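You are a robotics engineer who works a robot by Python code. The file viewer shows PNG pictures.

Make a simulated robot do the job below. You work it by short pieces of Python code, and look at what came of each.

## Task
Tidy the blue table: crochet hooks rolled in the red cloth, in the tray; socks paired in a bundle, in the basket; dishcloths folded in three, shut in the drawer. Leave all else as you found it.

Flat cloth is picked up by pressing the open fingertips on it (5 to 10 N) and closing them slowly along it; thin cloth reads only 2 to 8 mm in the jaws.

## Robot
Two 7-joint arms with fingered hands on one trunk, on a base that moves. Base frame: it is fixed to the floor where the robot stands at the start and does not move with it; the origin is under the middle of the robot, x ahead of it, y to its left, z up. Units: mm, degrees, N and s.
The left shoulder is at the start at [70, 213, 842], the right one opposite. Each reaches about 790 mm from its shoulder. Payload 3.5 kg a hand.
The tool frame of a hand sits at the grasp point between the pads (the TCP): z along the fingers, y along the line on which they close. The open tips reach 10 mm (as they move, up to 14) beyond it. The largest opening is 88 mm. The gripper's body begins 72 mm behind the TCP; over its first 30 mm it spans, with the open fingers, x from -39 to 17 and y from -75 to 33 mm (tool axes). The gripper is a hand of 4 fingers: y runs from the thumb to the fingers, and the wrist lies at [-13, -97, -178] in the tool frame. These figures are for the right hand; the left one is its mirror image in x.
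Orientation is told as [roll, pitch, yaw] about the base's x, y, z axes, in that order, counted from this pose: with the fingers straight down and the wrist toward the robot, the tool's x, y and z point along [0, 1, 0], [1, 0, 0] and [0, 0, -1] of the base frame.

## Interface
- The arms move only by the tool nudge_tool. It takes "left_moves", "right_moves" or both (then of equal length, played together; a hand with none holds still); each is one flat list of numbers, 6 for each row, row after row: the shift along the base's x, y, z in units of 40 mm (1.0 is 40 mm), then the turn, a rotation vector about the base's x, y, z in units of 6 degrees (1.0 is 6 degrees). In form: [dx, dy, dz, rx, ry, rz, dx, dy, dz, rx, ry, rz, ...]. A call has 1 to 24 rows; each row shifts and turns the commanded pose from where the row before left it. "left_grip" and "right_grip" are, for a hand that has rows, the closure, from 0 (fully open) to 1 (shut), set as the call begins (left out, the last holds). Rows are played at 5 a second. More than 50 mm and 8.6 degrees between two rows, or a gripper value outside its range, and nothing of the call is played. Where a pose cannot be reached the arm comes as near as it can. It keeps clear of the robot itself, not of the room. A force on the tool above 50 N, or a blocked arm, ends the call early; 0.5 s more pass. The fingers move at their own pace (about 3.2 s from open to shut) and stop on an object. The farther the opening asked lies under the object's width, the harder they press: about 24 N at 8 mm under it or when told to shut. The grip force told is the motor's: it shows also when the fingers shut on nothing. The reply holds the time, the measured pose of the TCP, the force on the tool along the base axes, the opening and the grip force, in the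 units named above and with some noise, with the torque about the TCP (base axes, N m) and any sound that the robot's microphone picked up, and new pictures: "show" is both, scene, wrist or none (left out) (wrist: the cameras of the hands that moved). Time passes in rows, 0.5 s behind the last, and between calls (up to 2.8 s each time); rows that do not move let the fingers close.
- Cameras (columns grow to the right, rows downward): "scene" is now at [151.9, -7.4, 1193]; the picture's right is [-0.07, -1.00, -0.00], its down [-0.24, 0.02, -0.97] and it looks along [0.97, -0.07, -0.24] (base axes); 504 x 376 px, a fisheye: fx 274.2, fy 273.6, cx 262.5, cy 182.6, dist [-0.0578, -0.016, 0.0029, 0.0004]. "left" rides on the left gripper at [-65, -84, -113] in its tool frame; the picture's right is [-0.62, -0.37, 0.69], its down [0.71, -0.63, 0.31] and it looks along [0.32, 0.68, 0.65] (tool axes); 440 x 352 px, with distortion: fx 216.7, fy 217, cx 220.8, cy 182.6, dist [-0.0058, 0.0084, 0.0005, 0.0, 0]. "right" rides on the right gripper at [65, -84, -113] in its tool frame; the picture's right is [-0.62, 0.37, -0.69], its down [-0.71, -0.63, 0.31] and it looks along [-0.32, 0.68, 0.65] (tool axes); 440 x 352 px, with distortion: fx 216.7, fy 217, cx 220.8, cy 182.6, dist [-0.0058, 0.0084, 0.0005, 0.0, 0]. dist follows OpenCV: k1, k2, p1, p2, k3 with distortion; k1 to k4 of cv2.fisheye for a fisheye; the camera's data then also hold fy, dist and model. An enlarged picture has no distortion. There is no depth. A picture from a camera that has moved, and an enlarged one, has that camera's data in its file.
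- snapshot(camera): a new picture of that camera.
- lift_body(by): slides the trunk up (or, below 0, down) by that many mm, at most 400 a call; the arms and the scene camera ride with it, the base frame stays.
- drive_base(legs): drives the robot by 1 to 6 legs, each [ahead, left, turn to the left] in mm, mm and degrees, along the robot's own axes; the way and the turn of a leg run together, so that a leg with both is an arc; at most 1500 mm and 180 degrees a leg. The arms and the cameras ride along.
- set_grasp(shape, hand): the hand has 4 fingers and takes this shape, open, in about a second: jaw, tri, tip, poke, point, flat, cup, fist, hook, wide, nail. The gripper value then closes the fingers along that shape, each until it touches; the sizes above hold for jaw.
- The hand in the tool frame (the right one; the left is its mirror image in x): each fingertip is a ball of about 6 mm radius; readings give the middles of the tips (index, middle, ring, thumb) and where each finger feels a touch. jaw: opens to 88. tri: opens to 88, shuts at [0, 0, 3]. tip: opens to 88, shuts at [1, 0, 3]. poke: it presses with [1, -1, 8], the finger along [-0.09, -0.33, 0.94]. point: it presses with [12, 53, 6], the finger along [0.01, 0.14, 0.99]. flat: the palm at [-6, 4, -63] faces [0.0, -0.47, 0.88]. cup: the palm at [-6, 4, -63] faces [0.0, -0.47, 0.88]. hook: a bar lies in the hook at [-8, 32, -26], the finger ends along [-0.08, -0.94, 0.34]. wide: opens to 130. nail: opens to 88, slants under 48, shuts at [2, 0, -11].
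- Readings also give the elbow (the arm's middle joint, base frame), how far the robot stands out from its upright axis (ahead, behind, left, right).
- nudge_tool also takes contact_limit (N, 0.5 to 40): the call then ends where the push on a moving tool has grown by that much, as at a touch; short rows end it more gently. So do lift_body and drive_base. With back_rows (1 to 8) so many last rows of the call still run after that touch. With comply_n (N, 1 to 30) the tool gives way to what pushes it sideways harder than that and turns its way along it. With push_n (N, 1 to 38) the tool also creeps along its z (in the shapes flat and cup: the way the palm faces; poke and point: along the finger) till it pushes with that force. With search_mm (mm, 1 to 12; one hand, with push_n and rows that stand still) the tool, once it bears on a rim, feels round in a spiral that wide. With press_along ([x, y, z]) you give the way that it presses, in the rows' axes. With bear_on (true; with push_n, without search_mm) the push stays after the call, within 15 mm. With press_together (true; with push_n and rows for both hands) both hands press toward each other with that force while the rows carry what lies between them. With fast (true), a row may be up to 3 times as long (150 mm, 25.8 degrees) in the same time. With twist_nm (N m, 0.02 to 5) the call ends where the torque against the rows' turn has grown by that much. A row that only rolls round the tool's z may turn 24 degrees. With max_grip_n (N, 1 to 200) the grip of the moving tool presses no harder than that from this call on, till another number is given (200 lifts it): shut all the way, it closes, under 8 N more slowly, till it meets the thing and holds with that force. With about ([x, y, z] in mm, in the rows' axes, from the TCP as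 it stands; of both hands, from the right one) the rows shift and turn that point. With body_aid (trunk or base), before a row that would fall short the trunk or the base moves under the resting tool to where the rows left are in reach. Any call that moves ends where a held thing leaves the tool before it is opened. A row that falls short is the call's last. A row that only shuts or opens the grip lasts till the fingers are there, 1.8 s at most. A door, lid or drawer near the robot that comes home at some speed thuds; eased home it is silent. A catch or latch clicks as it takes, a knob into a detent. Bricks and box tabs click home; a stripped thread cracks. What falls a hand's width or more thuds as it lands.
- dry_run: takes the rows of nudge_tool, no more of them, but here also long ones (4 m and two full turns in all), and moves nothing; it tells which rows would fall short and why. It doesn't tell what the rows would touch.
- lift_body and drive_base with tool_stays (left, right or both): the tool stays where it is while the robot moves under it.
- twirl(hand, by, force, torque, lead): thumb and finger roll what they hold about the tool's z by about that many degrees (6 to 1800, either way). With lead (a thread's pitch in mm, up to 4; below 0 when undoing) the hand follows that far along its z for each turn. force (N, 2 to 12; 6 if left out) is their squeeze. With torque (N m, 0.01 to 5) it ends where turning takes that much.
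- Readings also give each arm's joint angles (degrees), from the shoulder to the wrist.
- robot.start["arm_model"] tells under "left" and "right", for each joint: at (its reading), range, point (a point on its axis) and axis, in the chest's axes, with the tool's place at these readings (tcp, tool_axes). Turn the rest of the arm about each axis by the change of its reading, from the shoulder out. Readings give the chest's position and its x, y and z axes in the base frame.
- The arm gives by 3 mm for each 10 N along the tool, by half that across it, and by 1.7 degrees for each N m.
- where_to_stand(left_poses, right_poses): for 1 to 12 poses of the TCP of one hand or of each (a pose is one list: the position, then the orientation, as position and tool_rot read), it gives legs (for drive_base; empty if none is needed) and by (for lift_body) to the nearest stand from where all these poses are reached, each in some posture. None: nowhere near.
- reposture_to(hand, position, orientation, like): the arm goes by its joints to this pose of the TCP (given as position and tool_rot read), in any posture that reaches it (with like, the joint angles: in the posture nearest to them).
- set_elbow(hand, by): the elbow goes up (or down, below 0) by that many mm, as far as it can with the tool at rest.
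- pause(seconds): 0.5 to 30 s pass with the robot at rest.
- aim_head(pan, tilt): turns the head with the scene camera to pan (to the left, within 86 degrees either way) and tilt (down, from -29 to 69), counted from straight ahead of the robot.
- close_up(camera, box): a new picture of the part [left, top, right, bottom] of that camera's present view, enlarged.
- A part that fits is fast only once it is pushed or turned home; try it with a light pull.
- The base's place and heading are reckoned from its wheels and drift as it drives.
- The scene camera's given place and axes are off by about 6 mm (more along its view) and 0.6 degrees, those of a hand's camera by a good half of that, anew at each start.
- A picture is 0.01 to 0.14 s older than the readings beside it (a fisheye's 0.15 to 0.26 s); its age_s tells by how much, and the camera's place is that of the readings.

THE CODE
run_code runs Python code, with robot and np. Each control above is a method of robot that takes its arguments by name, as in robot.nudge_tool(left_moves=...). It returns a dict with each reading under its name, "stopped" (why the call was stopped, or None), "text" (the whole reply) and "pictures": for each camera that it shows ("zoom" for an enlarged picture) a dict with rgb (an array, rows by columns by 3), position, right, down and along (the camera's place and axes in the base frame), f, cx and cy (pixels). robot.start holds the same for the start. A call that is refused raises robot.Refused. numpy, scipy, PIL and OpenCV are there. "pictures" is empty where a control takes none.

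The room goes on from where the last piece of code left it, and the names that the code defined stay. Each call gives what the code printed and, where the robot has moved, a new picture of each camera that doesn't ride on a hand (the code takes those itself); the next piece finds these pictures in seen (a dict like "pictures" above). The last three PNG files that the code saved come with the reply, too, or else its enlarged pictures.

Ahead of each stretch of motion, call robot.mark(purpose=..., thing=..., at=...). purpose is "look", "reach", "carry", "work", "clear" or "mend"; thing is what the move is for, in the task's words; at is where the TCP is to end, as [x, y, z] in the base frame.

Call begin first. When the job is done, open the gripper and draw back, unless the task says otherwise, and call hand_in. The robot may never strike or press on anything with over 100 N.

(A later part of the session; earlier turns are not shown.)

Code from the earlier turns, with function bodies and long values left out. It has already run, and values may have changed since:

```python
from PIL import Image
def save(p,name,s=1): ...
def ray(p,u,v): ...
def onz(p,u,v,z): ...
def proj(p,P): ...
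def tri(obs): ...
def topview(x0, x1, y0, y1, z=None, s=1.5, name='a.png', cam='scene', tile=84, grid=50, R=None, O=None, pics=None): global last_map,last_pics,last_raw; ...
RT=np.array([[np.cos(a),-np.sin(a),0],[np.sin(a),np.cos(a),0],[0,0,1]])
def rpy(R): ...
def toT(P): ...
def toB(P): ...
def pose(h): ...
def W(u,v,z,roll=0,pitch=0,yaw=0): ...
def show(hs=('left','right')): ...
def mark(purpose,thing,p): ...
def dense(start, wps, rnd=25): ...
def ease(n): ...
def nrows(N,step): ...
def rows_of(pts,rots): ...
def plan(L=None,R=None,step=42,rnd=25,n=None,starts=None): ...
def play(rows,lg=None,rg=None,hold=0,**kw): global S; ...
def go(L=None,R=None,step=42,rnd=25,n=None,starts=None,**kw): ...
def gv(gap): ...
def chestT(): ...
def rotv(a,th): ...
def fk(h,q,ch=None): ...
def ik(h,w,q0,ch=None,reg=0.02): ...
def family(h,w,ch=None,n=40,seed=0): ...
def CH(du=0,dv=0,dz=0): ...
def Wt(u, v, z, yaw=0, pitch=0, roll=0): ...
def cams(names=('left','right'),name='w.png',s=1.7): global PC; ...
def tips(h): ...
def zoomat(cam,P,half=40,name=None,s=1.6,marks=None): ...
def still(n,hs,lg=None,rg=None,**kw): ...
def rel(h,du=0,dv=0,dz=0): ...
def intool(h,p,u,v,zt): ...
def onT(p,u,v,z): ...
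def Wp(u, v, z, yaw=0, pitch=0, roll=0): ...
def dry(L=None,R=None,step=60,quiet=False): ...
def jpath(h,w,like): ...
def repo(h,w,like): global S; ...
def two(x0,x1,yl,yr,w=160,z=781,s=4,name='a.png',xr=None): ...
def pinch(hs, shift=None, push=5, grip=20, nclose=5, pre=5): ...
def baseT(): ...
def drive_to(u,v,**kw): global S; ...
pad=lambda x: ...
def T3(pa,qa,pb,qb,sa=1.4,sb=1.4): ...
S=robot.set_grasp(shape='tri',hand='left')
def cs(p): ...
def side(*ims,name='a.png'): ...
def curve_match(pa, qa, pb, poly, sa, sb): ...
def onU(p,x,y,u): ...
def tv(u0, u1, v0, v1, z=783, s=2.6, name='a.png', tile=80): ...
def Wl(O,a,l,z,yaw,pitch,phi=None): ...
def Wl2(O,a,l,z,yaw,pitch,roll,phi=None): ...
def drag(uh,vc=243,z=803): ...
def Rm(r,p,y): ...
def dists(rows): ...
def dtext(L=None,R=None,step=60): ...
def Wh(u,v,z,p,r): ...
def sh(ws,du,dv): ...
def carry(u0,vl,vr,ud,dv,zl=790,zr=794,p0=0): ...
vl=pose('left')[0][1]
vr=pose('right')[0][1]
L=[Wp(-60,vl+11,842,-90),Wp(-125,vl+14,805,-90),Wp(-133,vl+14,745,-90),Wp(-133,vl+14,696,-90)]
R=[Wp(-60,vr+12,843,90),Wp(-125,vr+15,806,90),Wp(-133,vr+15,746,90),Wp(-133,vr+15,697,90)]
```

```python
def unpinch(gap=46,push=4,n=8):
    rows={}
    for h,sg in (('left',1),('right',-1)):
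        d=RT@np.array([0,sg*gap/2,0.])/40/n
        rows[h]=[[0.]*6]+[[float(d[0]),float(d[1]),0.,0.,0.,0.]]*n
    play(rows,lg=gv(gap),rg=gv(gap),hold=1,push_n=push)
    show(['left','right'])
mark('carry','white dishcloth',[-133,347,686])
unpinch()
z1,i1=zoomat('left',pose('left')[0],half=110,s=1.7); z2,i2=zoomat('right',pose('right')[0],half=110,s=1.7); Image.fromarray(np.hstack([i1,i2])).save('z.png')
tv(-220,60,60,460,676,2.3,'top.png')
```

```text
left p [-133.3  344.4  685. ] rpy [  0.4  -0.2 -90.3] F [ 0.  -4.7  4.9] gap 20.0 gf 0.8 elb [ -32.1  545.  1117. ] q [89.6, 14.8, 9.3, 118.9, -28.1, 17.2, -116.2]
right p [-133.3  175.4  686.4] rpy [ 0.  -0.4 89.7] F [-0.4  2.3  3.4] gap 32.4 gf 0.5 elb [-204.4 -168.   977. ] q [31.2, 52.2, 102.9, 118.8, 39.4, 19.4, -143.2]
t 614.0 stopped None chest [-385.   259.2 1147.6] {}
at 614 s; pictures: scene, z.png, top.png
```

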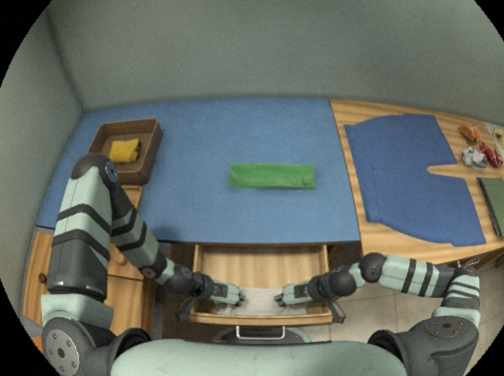

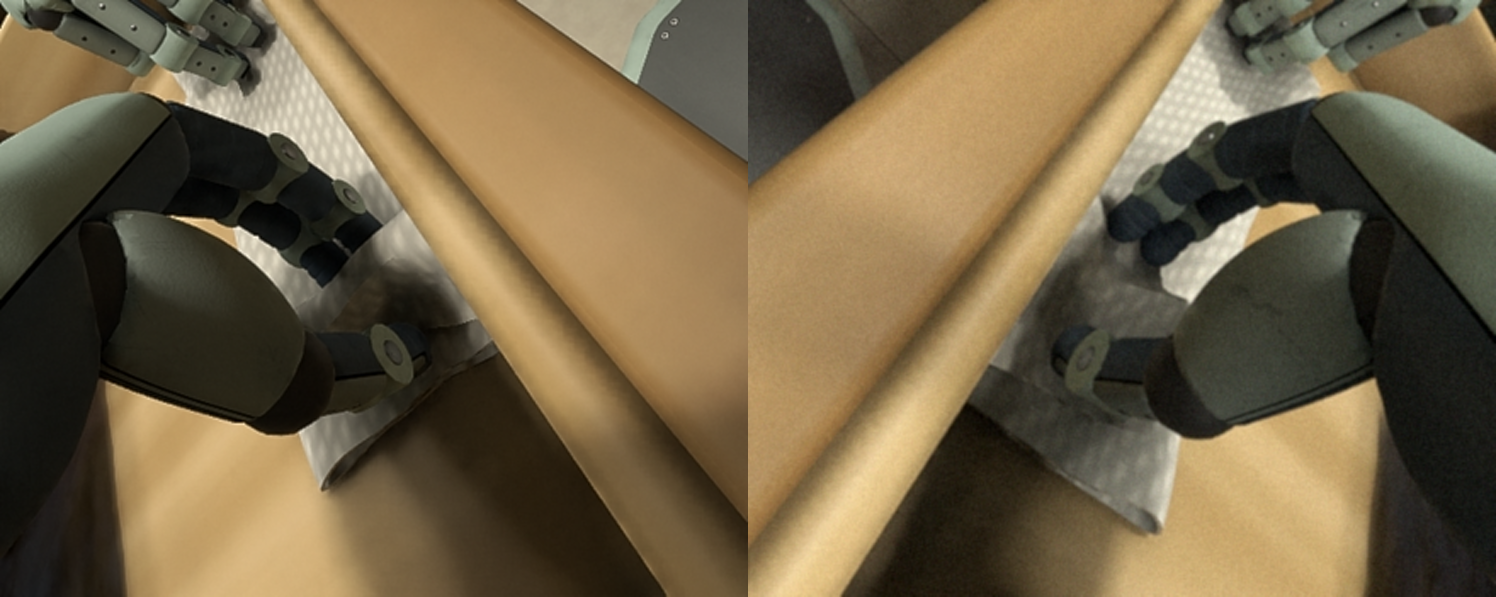

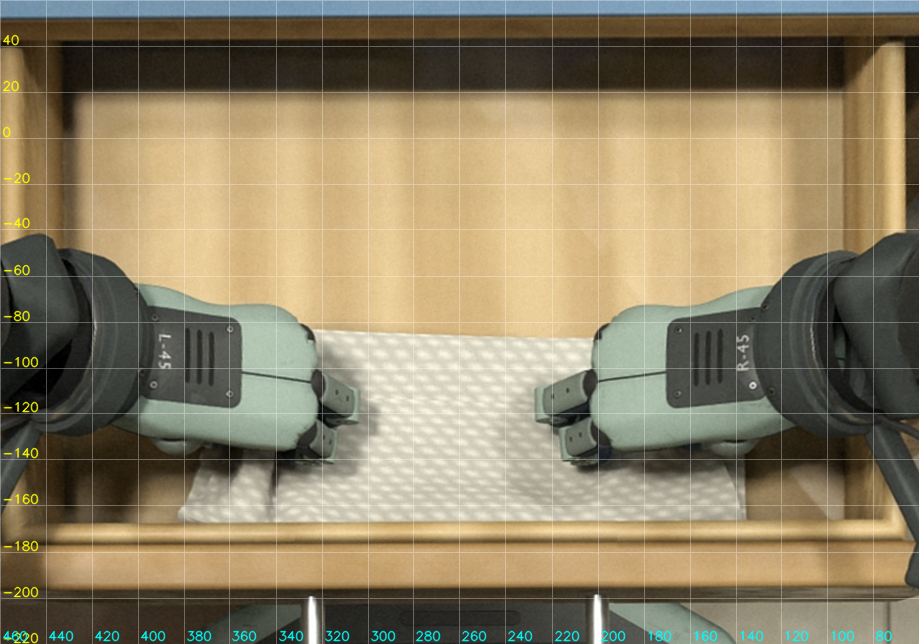

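```python
mark('clear','white dishcloth',[-125,350,800])
go([rel('left',0,3,3)],[rel('right',0,-1,3)],n=4,hold=1); show(['left','right'])
L=[rel('left',0,1,30),Wp(-110,345,790,-90),Wp(-20,335,850,-90)]; R=[rel('right',0,-1,30),Wp(-110,170,790,90),Wp(-20,160,850,90)]
if dry(L,R,step=45):
    go(L,R,step=38,rnd=15,lg=gv(40),rg=gv(40)); show(['left','right'])
    tv(-220,60,60,460,678,2.3,'top.png')
    z1,i1=zoomat('left',[-130,330,680],half=110,s=1.7); z2,i2=zoomat('right',[-130,190,680],half=110,s=1.7); Image.fromarray(np.hstack([i1,i2])).save('z.png')
```

```text
left p [-133.5  350.7  686.9] rpy [  0.3   0.2 -90.3] F [-0.4 -1.5  0.3] gap 19.2 gf 0.2 elb [ -32.6  549.4 1120.2] q [90.3, 15.4, 8.6, 119.6, -28.1, 17.0, -116.6]
right p [-132.9  173.7  687.9] rpy [ 0.1 -0.1 89.7] F [-0.8 -0.3  0.6] gap 32.0 gf 0.5 elb [-204.4 -168.9  979. ] q [31.5, 52.6, 102.9, 119.2, 39.8, 19.4, -142.8]
t 615.1 stopped None chest [-384.5  259.5 1147.5] {}
every row is in reach
left p [-20.  334.4 849.5] rpy [ -0.2  -0.4 -90.2] F [-0.5 -1.  -0.1] gap 38.8 gf 0.1 elb [ -68.4  536.9 1294.1] q [126.0, 13.2, 11.4, 122.3, -20.5, -6.9, -92.0]
right p [-19.4 160.  849.1] rpy [ 0.   0.2 90.2] F [-0.6 -0.2  0.3] gap 39.6 gf 0.1 elb [-130.7 -165.4 1057.2] q [60.4, 51.2, 114.7, 120.8, 66.6, -0.9, -117.2]
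t 617.6 stopped None chest [-383.7  259.4 1147.5] {}
at 618 s; pictures: scene, top.png, z.png
```

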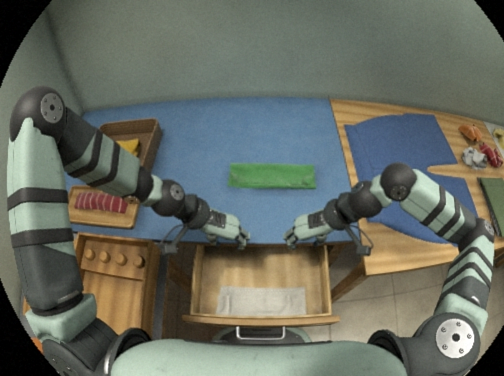

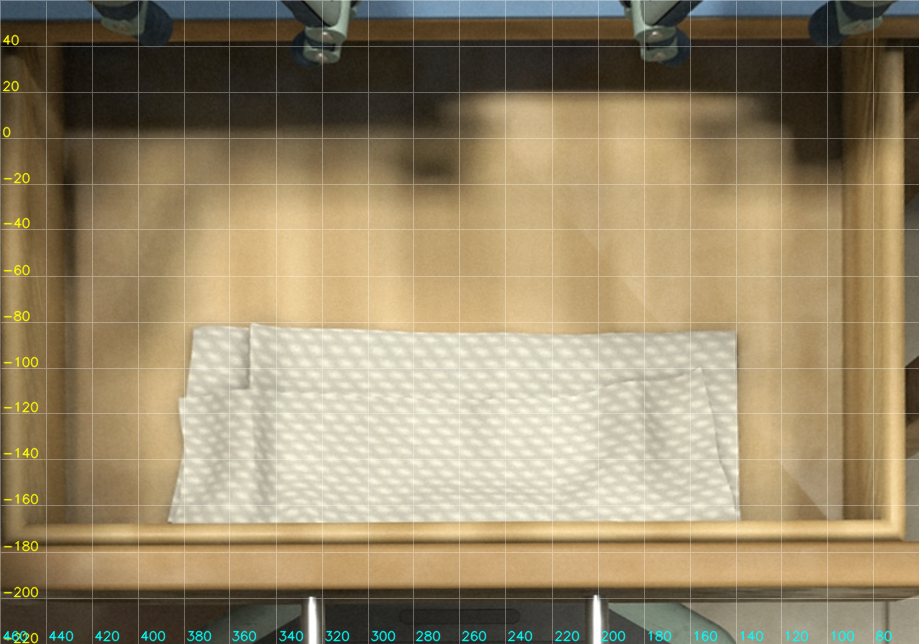

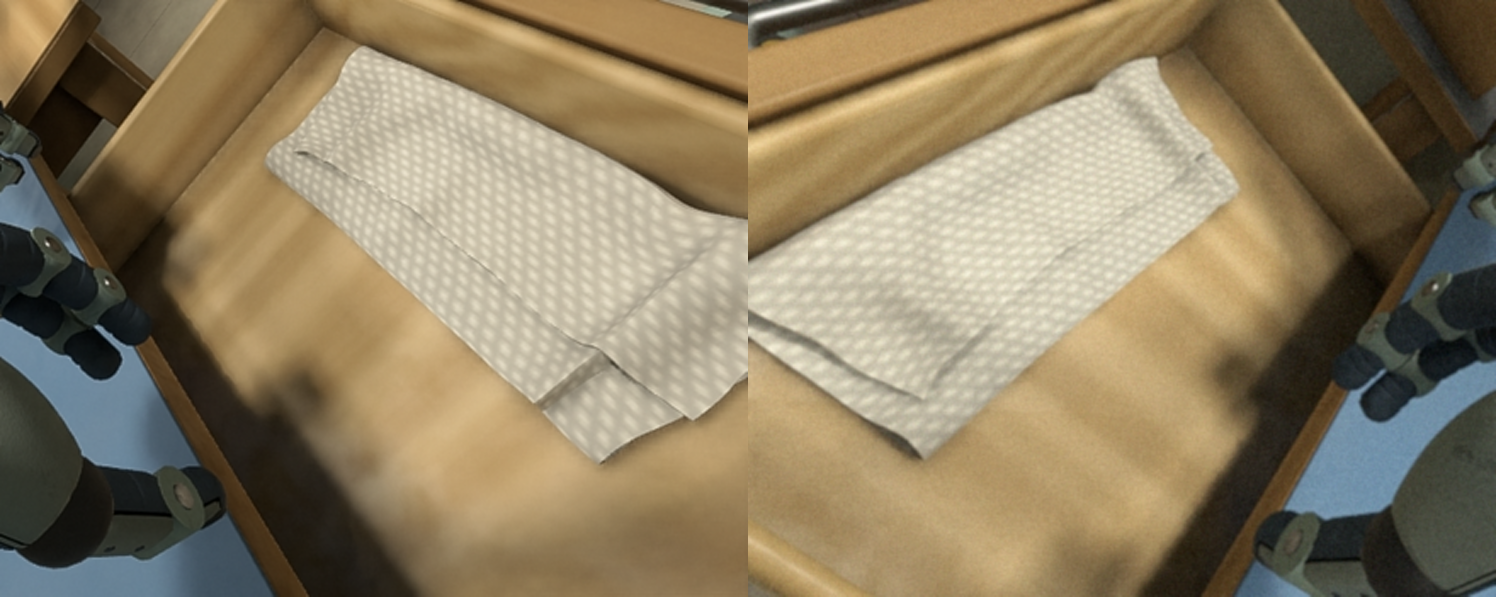

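```python
L=[Wp(120,322,858,-90,-2),Wp(220,317,830,-90,-4),Wp(227,317,803,-90,-4)]
R=[Wp(120,150,858,90,-2),Wp(220,147,832,90,-4),Wp(227,147,805,90,-4)]
L2,R2=carry(228,297,167,-36,30,zl=792,zr=795,p0=-4)
t=dtext(L+[Wp(228,317,790,-90,-4)]+L2+[Wp(-36,327,685,-90),Wp(-36,350,685,-90)],R+[Wp(228,147,792,90,-4)]+R2+[Wp(-36,197,686,90),Wp(-36,174,686,90)],step=45); print(t)
if 'short' not in t:
    mark('reach','green dishcloth',[228,317,792])
    go(L,R,step=40); show(['left','right'])
    tv(60,340,60,420,784,2.5,'top.png')
    cams()
```

```text
every row is in reach
left p [228.  317.1 802.6] rpy [  4.    0.2 -89.9] F [-0.3 -1.  -0.1] gap 38.8 gf 0.0 elb [ -23.4  484.2 1123.9] q [90.4, 3.9, 23.1, 40.3, -20.7, -47.3, -79.9]
right p [226.9 147.1 804.8] rpy [-3.9  0.  89.8] F [-0.6 -0.2  0.2] gap 39.6 gf 0.0 elb [ -23.8   23.8 1101.9] q [82.8, 10.3, 71.4, 27.0, 51.9, -46.3, -149.2]
t 620.6 stopped None chest [-382.   259.8 1147.9] {}
at 621 s; pictures: scene, top.png, w.png
```

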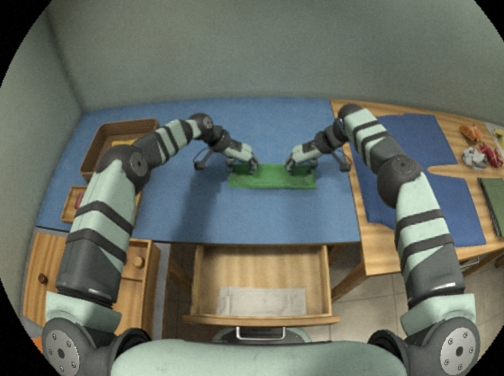

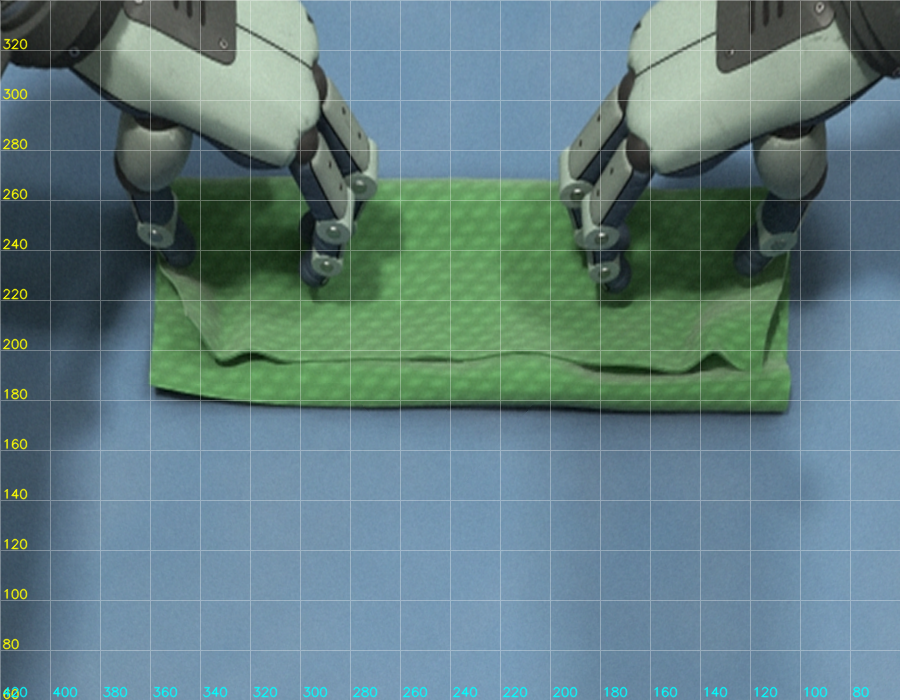

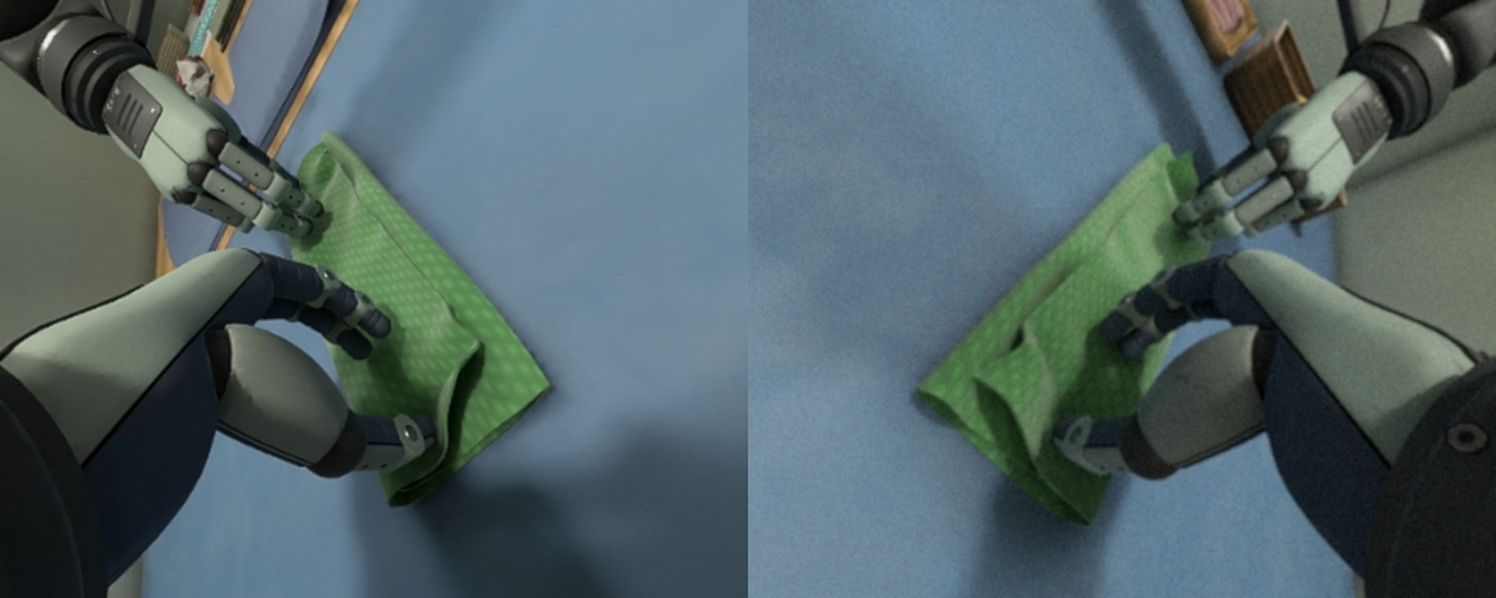

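```python
go([rel('left',-2,0,-6)],[rel('right',-2,0,-6)],n=1)
pinch(['left','right'],shift={'left':[0,-20,0],'right':[0,20,0]},push=6,grip=18,nclose=7,pre=5); print(S['left_fingertips'],S['right_fingertips'])
mark('carry','green dishcloth',[-36,327,686])
go([rel('left',-8,0,40)],[rel('right',-8,0,40)],n=4)
show(['left','right'])
tv(60,340,60,420,784,2.5,'top.png')
z1,i1=zoomat('left',pose('left')[0],half=100,s=1.7); z2,i2=zoomat('right',pose('right')[0],half=100,s=1.7); Image.fromarray(np.hstack([i1,i2])).save('z.png')
```

```text
left p [226.1 316.5 791.1] rpy [  4.2   0.2 -89.8] F [-0.9 -0.7  5.6] gap 39.2 gf 0.0 elb [ -23.6  481.  1112. ] q [88.0, 3.5, 23.3, 37.8, -20.6, -47.3, -80.5]
right p [224.6 147.4 795. ] rpy [-4.1  0.  89.8] F [-0.5 -1.9  8.5] gap 39.6 gf 0.2 elb [ -25.5   26.9 1095. ] q [81.6, 9.7, 70.0, 25.8, 49.6, -47.2, -148.5]
t 622.9 stopped None chest [-384.1  260.1 1148.1] {}
left p [227.1 296.5 792. ] rpy [  4.3   0.1 -89.9] F [-0.6 -0.4  6.9] gap 0.0 gf 17.9 elb [ -24.9  467.9 1106.9] q [87.2, 1.0, 24.1, 35.6, -19.6, -47.5, -79.5]
right p [224.1 166.8 795.7] rpy [-4.   0.1 89.8] F [-0.4 -1.2  5. ] gap 0.0 gf 18.0 elb [ -24.5   34.6 1095.9] q [81.6, 8.1, 70.9, 26.5, 49.5, -45.3, -146.8]
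t 625.5 stopped None chest [-384.   260.1 1147.9] {}
[[-5.9, 2.1, 2.3], [6.4, 3.6, 2.6], [20.6, -5.8, -50.3], [-0.1, -10.9, 1.7]] [[6.9, 0.5, 3.4], [-6.6, 2.2, 2.6], [-20.6, -6.2, -49.7], [-0.9, -12.6, 2.9]]
left p [217.9 297.3 828.4] rpy [  4.    0.2 -89.9] F [-0.4 -1.6 -0.3] gap 0.0 gf 17.5 elb [ -21.8  479.9 1160. ] q [97.4, 3.1, 21.7, 49.9, -20.6, -42.8, -77.5]
right p [216.3 166.5 832.1] rpy [-3.8  0.  89.7] F [-0.7  0.2  0. ] gap 0.0 gf 17.4 elb [ -25.8   -7.4 1121. ] q [85.9, 16.5, 77.8, 42.8, 53.4, -36.7, -143.8]
t 627.3 stopped None chest [-381.9  259.8 1147.9] {}
at 627 s; pictures: scene, top.png, z.png
```

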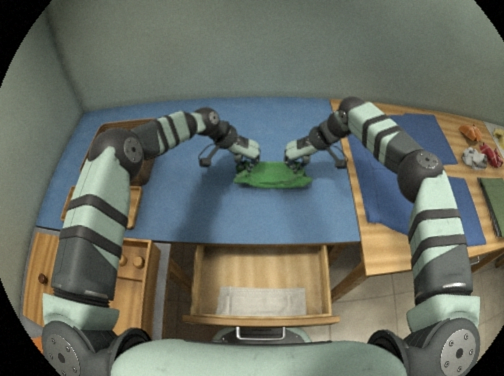

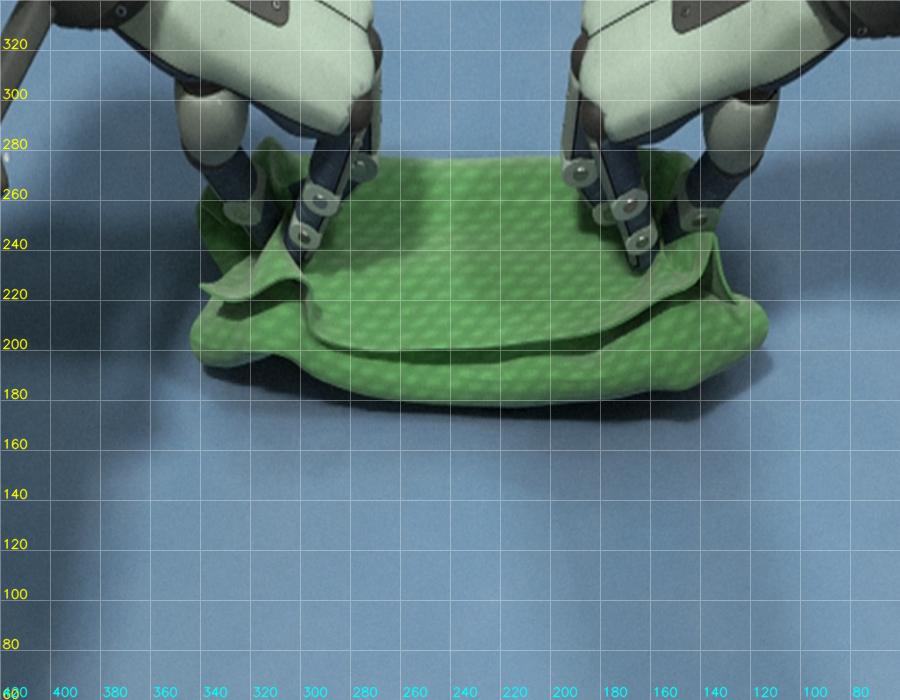

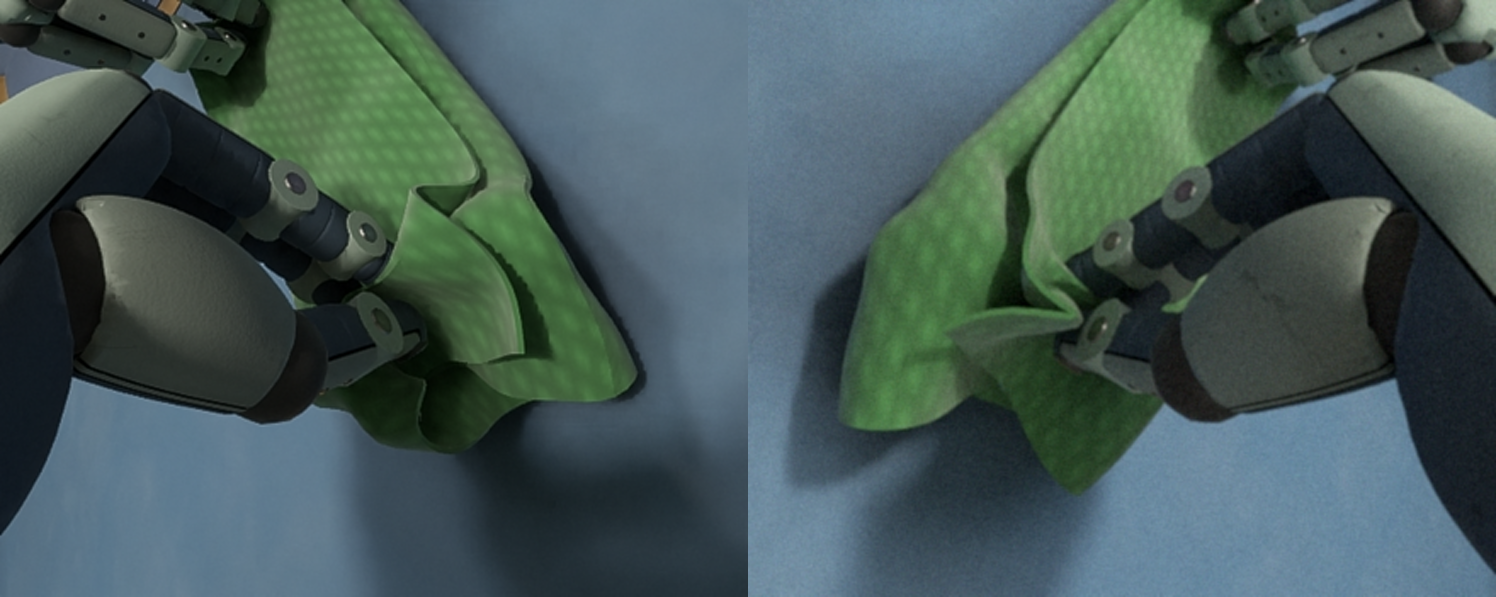

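```python
vl=pose('left')[0][1]; vr=pose('right')[0][1]
pts=[(170,3,856,-5),(20,22,856,-7),(-42,30,830,-9),(-45,30,760,-9),(-30,30,715,-9),(-28,30,695,-9)]
L=[Wp(u,vl+d,z,-90,p) for u,d,z,p in pts]; R=[Wp(u-1,vr+d,z+2,90,p) for u,d,z,p in pts]
if dry(L,R,step=45):
    go(L,R,step=30,rnd=20); show(['left','right'])
    tv(-220,60,60,460,678,2.3,'top.png')
    z1,i1=zoomat('left',pose('left')[0],half=110,s=1.7); z2,i2=zoomat('right',pose('right')[0],half=110,s=1.7); Image.fromarray(np.hstack([i1,i2])).save('z.png')
```

```text
every row is in reach
left p [-27.8 327.7 695.1] rpy [  8.9   0.2 -89.7] F [-0.6 -1.6  0.1] gap 0.0 gf 18.1 elb [ -24.5  514.2 1148.1] q [95.4, 8.5, 9.8, 107.9, -28.0, 13.7, -107.3]
right p [-28.  196.3 698.1] rpy [-9.  -0.2 90.5] F [-0.5 -0.2  0. ] gap 0.0 gf 17.8 elb [-127.9 -139.5 1016. ] q [55.6, 44.8, 83.3, 108.4, 29.6, 13.9, -140.2]
t 631.4 stopped None chest [-383.5  259.7 1148.4] {}
at 631 s; pictures: scene, top.png, z.png
```

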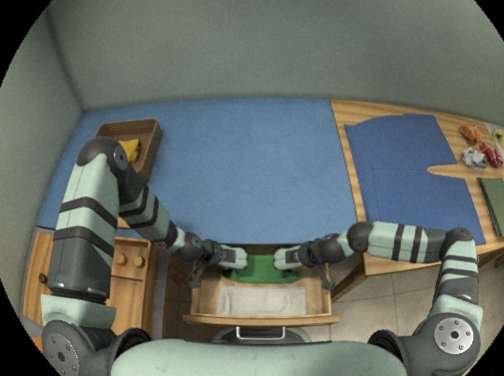

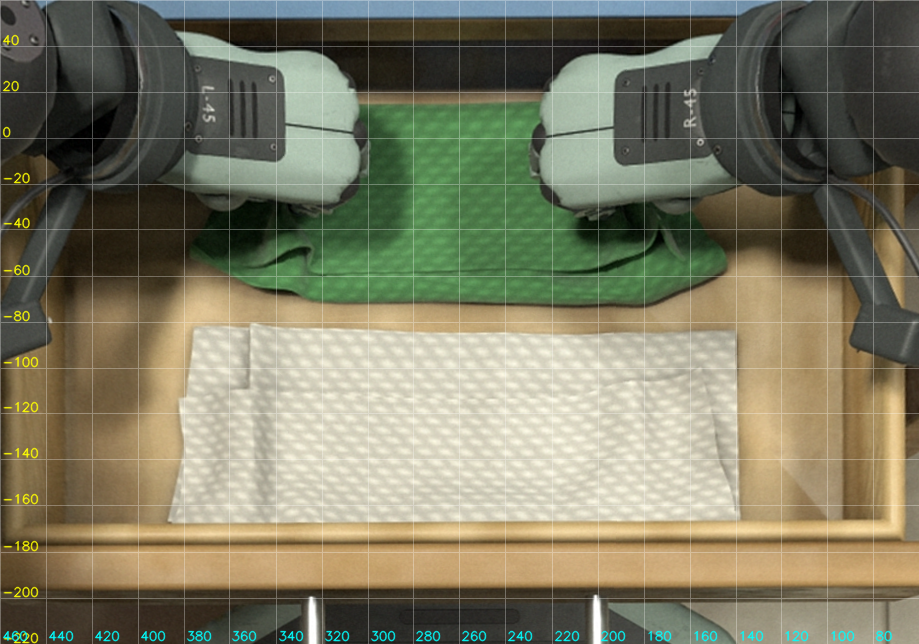

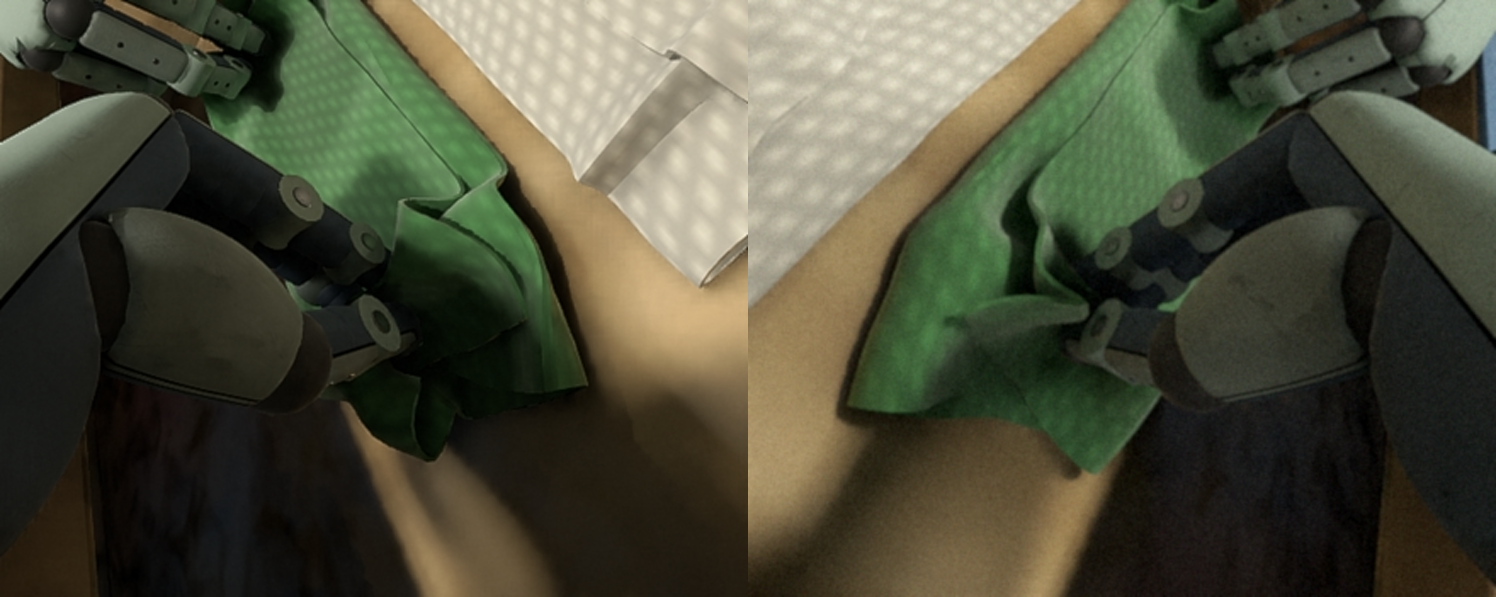

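```python
go([rel('left',0,0,-11)],[rel('right',0,0,-12)],n=6,contact_limit=2); show(['left','right'])
still(2,['left','right'],push_n=2.5); show(['left','right'])
rows={}
for h,sg in (('left',1),('right',-1)):
    d=RT@np.array([0,sg*23,0.])/40/8
    rows[h]=[[0.]*6]+[[float(d[0]),float(d[1]),0.,0.,0.,0.]]*8
play(rows,lg=gv(46),rg=gv(46),hold=2); show(['left','right'])
z1,i1=zoomat('left',pose('left')[0],half=110,s=1.7); z2,i2=zoomat('right',pose('right')[0],half=110,s=1.7); Image.fromarray(np.hstack([i1,i2])).save('z.png')
tv(-220,60,60,460,678,2.3,'top.png')
```

```text
STOPPED: stopped in row 5 (left hand): the force on the tool changed by as much as was asked; the commanded pose now lies on the row's line, as far along as the tool got
left p [-28.2 327.  689.8] rpy [  8.9   0.2 -89.7] F [-0.3 -1.1  1. ] gap 0.0 gf 18.1 elb [ -24.5  512.  1143.1] q [94.3, 8.3, 9.9, 107.0, -28.1, 13.8, -107.4]
right p [-27.9 196.6 692. ] rpy [-9.  -0.2 90.5] F [-0.9  0.1  0.7] gap 0.0 gf 18.1 elb [-127.8 -137.7 1014. ] q [55.2, 44.3, 82.7, 107.3, 28.7, 13.7, -140.9]
t 633.0 stopped stopped in row 5 (left hand): the force on the tool changed by as much as was asked; the commanded pose now lies on the row's line, as far along as the tool got chest [-383.6  259.7 1148.4] {}
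left p [-27.9 327.6 689.5] rpy [  8.9   0.2 -89.7] F [-0.9 -1.6  1.2] gap 0.0 gf 18.2 elb [ -24.4  513.1 1142.1] q [94.3, 8.4, 9.8, 106.8, -28.1, 13.6, -107.4]
right p [-27.6 196.5 690.9] rpy [-9.  -0.2 90.5] F [-0.6 -0.   0.5] gap 0.0 gf 18.1 elb [-127.8 -136.7 1013.8] q [55.2, 44.3, 82.7, 107.1, 28.6, 13.5, -141.0]
t 633.9 stopped None chest [-383.7  259.7 1148.4] {}
left p [-27.7 350.5 688.8] rpy [  8.9   0.2 -89.7] F [-0.4 -1.  -0.4] gap 46.0 gf 0.1 elb [ -26.9  527.8 1142.9] q [94.6, 11.1, 7.2, 107.1, -30.4, 11.8, -110.2]
right p [-28.  173.1 691.3] rpy [-9.  -0.2 90.5] F [-0.6 -0.6  0.4] gap 45.6 gf 0.1 elb [-136.4 -151.9 1022.3] q [55.7, 48.1, 81.8, 107.9, 27.8, 11.1, -142.7]
t 637.0 stopped None chest [-383.5  259.7 1148.4] {}
at 637 s; pictures: scene, z.png, top.png
```

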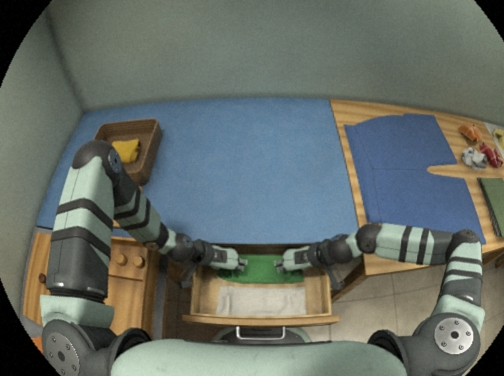

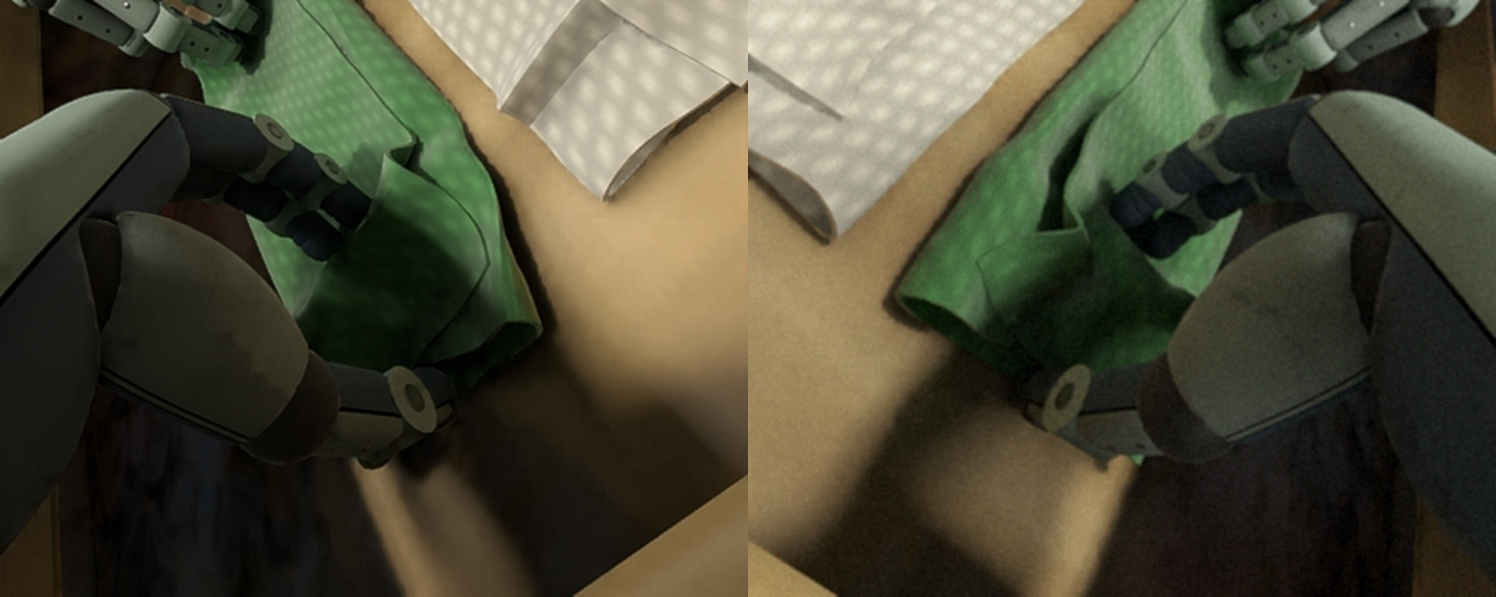

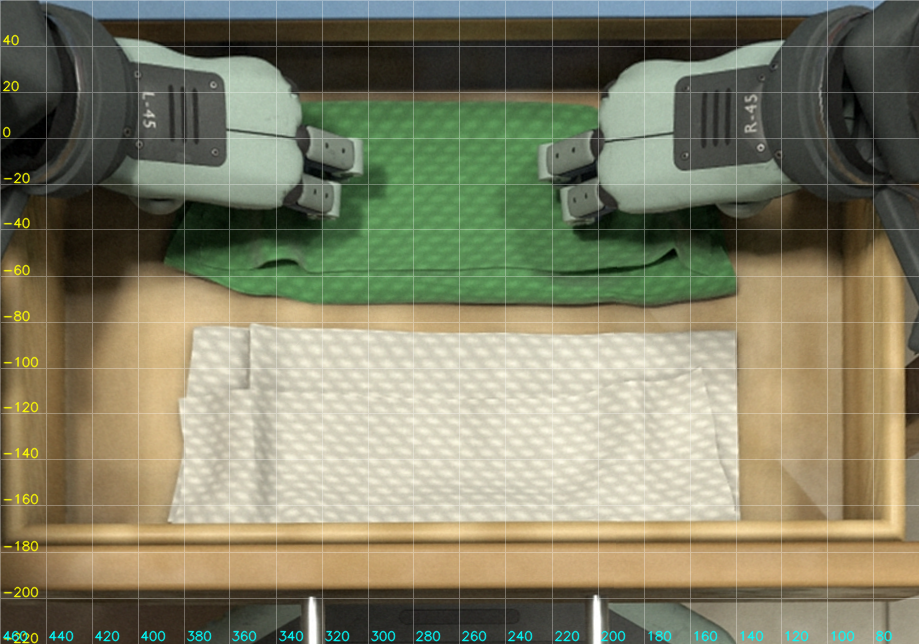

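```python
mark('clear','green dishcloth',[-45,350,730])
go([rel('left',-14,0,36)],[rel('right',-14,0,36)],n=4); show(['left','right'])
def bright(im,g=0.6): return (255*(im/255.)**g).astype(np.uint8)
z1,i1=zoomat('left',[-28,350,682],half=70,s=1.7); z2,i2=zoomat('right',[-28,175,682],half=70,s=1.7); Image.fromarray(bright(np.hstack([i1,i2]))).save('z.png')
z3,i3=zoomat('right',[-28,350,682],half=45,s=1.7); z4,i4=zoomat('left',[-28,175,682],half=45,s=1.7); Image.fromarray(bright(np.hstack([i3,i4]))).save('z2.png')
```

```text
left p [-41.2 351.  724.8] rpy [  8.9   0.3 -89.7] F [-0.4 -1.  -0.2] gap 46.0 gf 0.1 elb [ -28.4  531.6 1177.1] q [101.3, 11.7, 6.2, 116.2, -30.3, 14.0, -111.2]
right p [-41.6 173.  727.3] rpy [-9.  -0.2 90.5] F [-0.6 -0.8  0.2] gap 45.6 gf 0.2 elb [-139.8 -164.4 1041.1] q [59.4, 51.6, 82.0, 116.7, 31.0, 14.0, -137.7]
t 638.3 stopped None chest [-383.6  259.6 1148.4] {}
at 638 s; pictures: scene, z.png, z2.png
```

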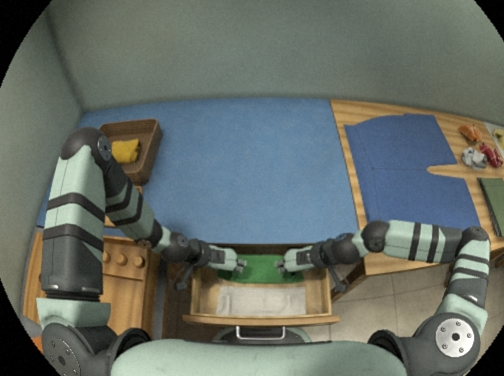

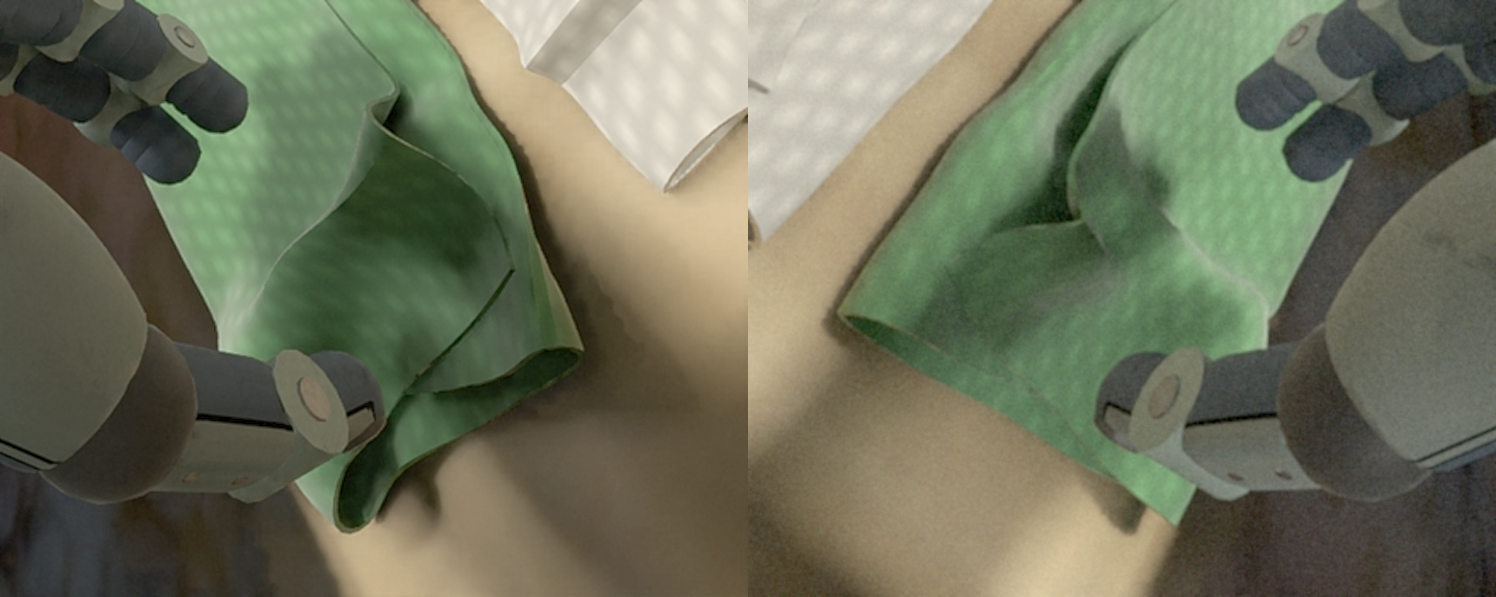

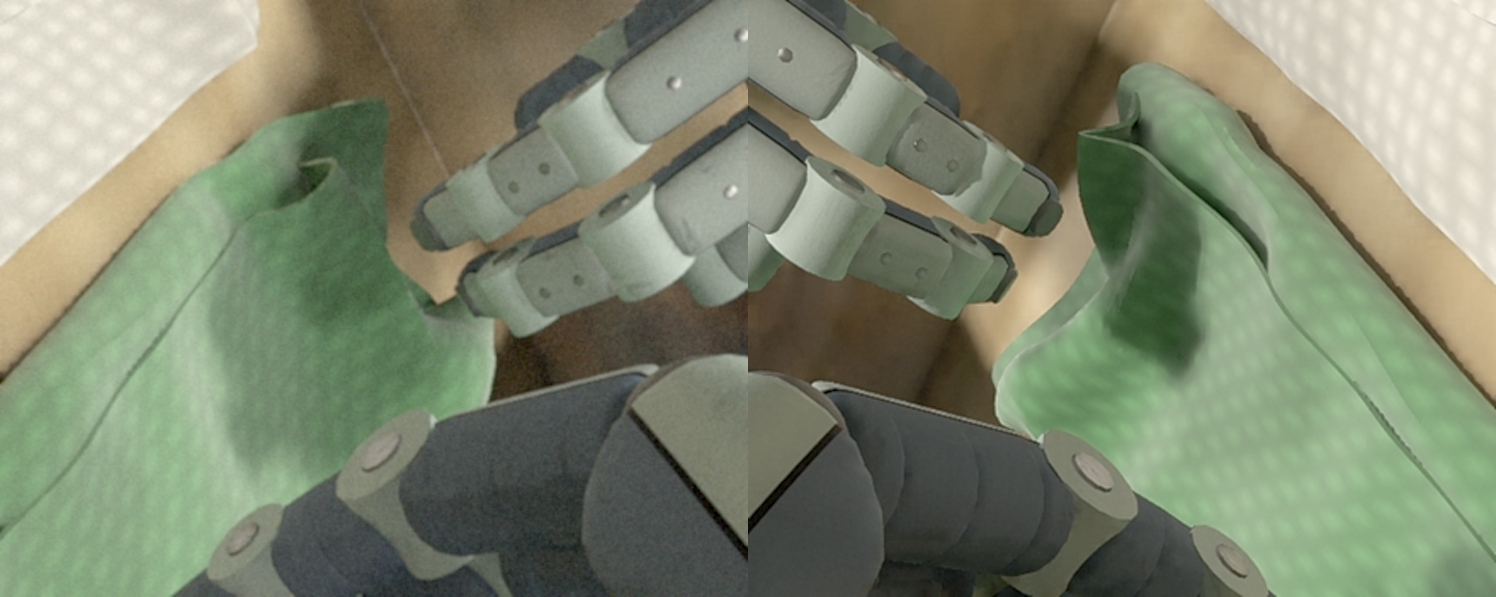

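```python
for nm,q,z in [('mid',(410,395),681),('near',(582,350),682),('far',(345,530),686),('flap corner',(514,270),684),('pleat',(300,240),694)]: print('L',nm,np.round(onT(z1,q[0]/1.7,q[1]/1.7,z)))
for nm,q,z in [('mid',(265,420),679),('near',(92,315),682),('far',(427,525),686),('flap edge',(270,385),682),('pleat',(420,215),694)]: print('R',nm,np.round(onT(z2,q[0]/1.7,q[1]/1.7,z)))
print(T3(z1,(372,108),z3,(320,160),1.7,1.7),T3(z2,(335,220),z4,(330,132),1.7,1.7))
```

```text
L mid [-23. 368. 681.]
L near [-57. 383. 682.]
L far [  2. 380. 686.]
L flap corner [-57. 367. 684.]
L pleat [-28. 335. 694.]
R mid [-33. 145. 679.]
R near [-71. 137. 682.]
R far [  7. 149. 686.]
R flap edge [-38. 149. 682.]
R pleat [-38. 188. 694.]
(array([-63., 332., 697.]), [array([ 6.4, -4.8]), array([6.2, 4.8])]) (array([-56., 167., 704.]), [array([4.6, 3. ]), array([ 3.9, -2.9])])
at 638 s; pictures: none, as the robot has not moved
```

```python
L=[Wp(-29,330,712,-90,-9,-8),Wp(-27,329,697,-90,-9,-8)]; R=[Wp(-32,185,714,90,-9,8),Wp(-31,186,699,90,-9,8)]
if dry(L,R,step=45):
    mark('mend','green dishcloth',[-27,348,692])
    go(L,R,n=5)
    still(5,['left','right'],push_n=3.5); show(['left','right']); print(tips('left'),tips('right'))
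    rows={}
    for h,sg in (('left',1),('right',-1)):
        d=RT@np.array([0,sg*19,0.])/40/6
        rows[h]=[[float(d[0]),float(d[1]),0.,0.,0.,0.]]*6
    play(rows,hold=1,push_n=3); show(['left','right']); print(tips('left')[3],tips('right')[3])
    z1,i1=zoomat('left',[-28,350,682],half=85,s=1.7); z2,i2=zoomat('right',[-28,175,682],half=85,s=1.7); Image.fromarray(bright(np.hstack([i1,i2]))).save('z.png')
    tv(-220,60,60,460,678,2.3,'top.png')
```

```text
every row is in reach
left p [-26.7 327.7 690.7] rpy [  9.2  -8.3 -90.2] F [-0.8 -0.9  1.1] gap 46.0 gf 0.0 elb [ -31.4  542.1 1121.3] q [90.3, 14.0, 8.7, 103.6, -37.7, 7.6, -113.8]
right p [-30.  187.6 692.7] rpy [-9.1 -8.  89.6] F [-0.7 -0.7  0.5] gap 45.6 gf 0.0 elb [-148.9 -156.6 1013.8] q [52.1, 49.4, 82.6, 106.6, 20.6, 4.9, -145.7]
t 641.0 stopped None chest [-383.7  259.7 1147.9] {}
[[-33.3 298.7 691.1]
 [-18.5 298.5 693.5]
 [-12.6 340.9 739.5]
 [-26.  357.4 684.3]] [[-36.7 217.  692. ]
 [-22.3 216.6 694.4]
 [-16.7 174.5 741. ]
 [-29.9 159.4 685.4]]
left p [-25.5 344.7 689.9] rpy [  9.2  -8.3 -90.2] F [-0.8 -3.4  4.3] gap 45.6 gf 0.0 elb [ -33.4  552.2 1121.7] q [90.5, 15.8, 6.9, 103.2, -39.1, 5.6, -114.9]
right p [-29.6 168.8 690.9] rpy [-9.2 -7.9 89.6] F [-0.2  0.8  3.6] gap 45.2 gf 0.2 elb [-154.8 -166.1 1020. ] q [52.4, 51.9, 81.8, 106.4, 20.1, 2.5, -146.9]
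t 642.9 stopped None chest [-384.5  259.6 1148.1] {}
[-24.3 371.6 683.1] [-29.8 140.  684.9]
at 643 s; pictures: scene, z.png, top.png
```

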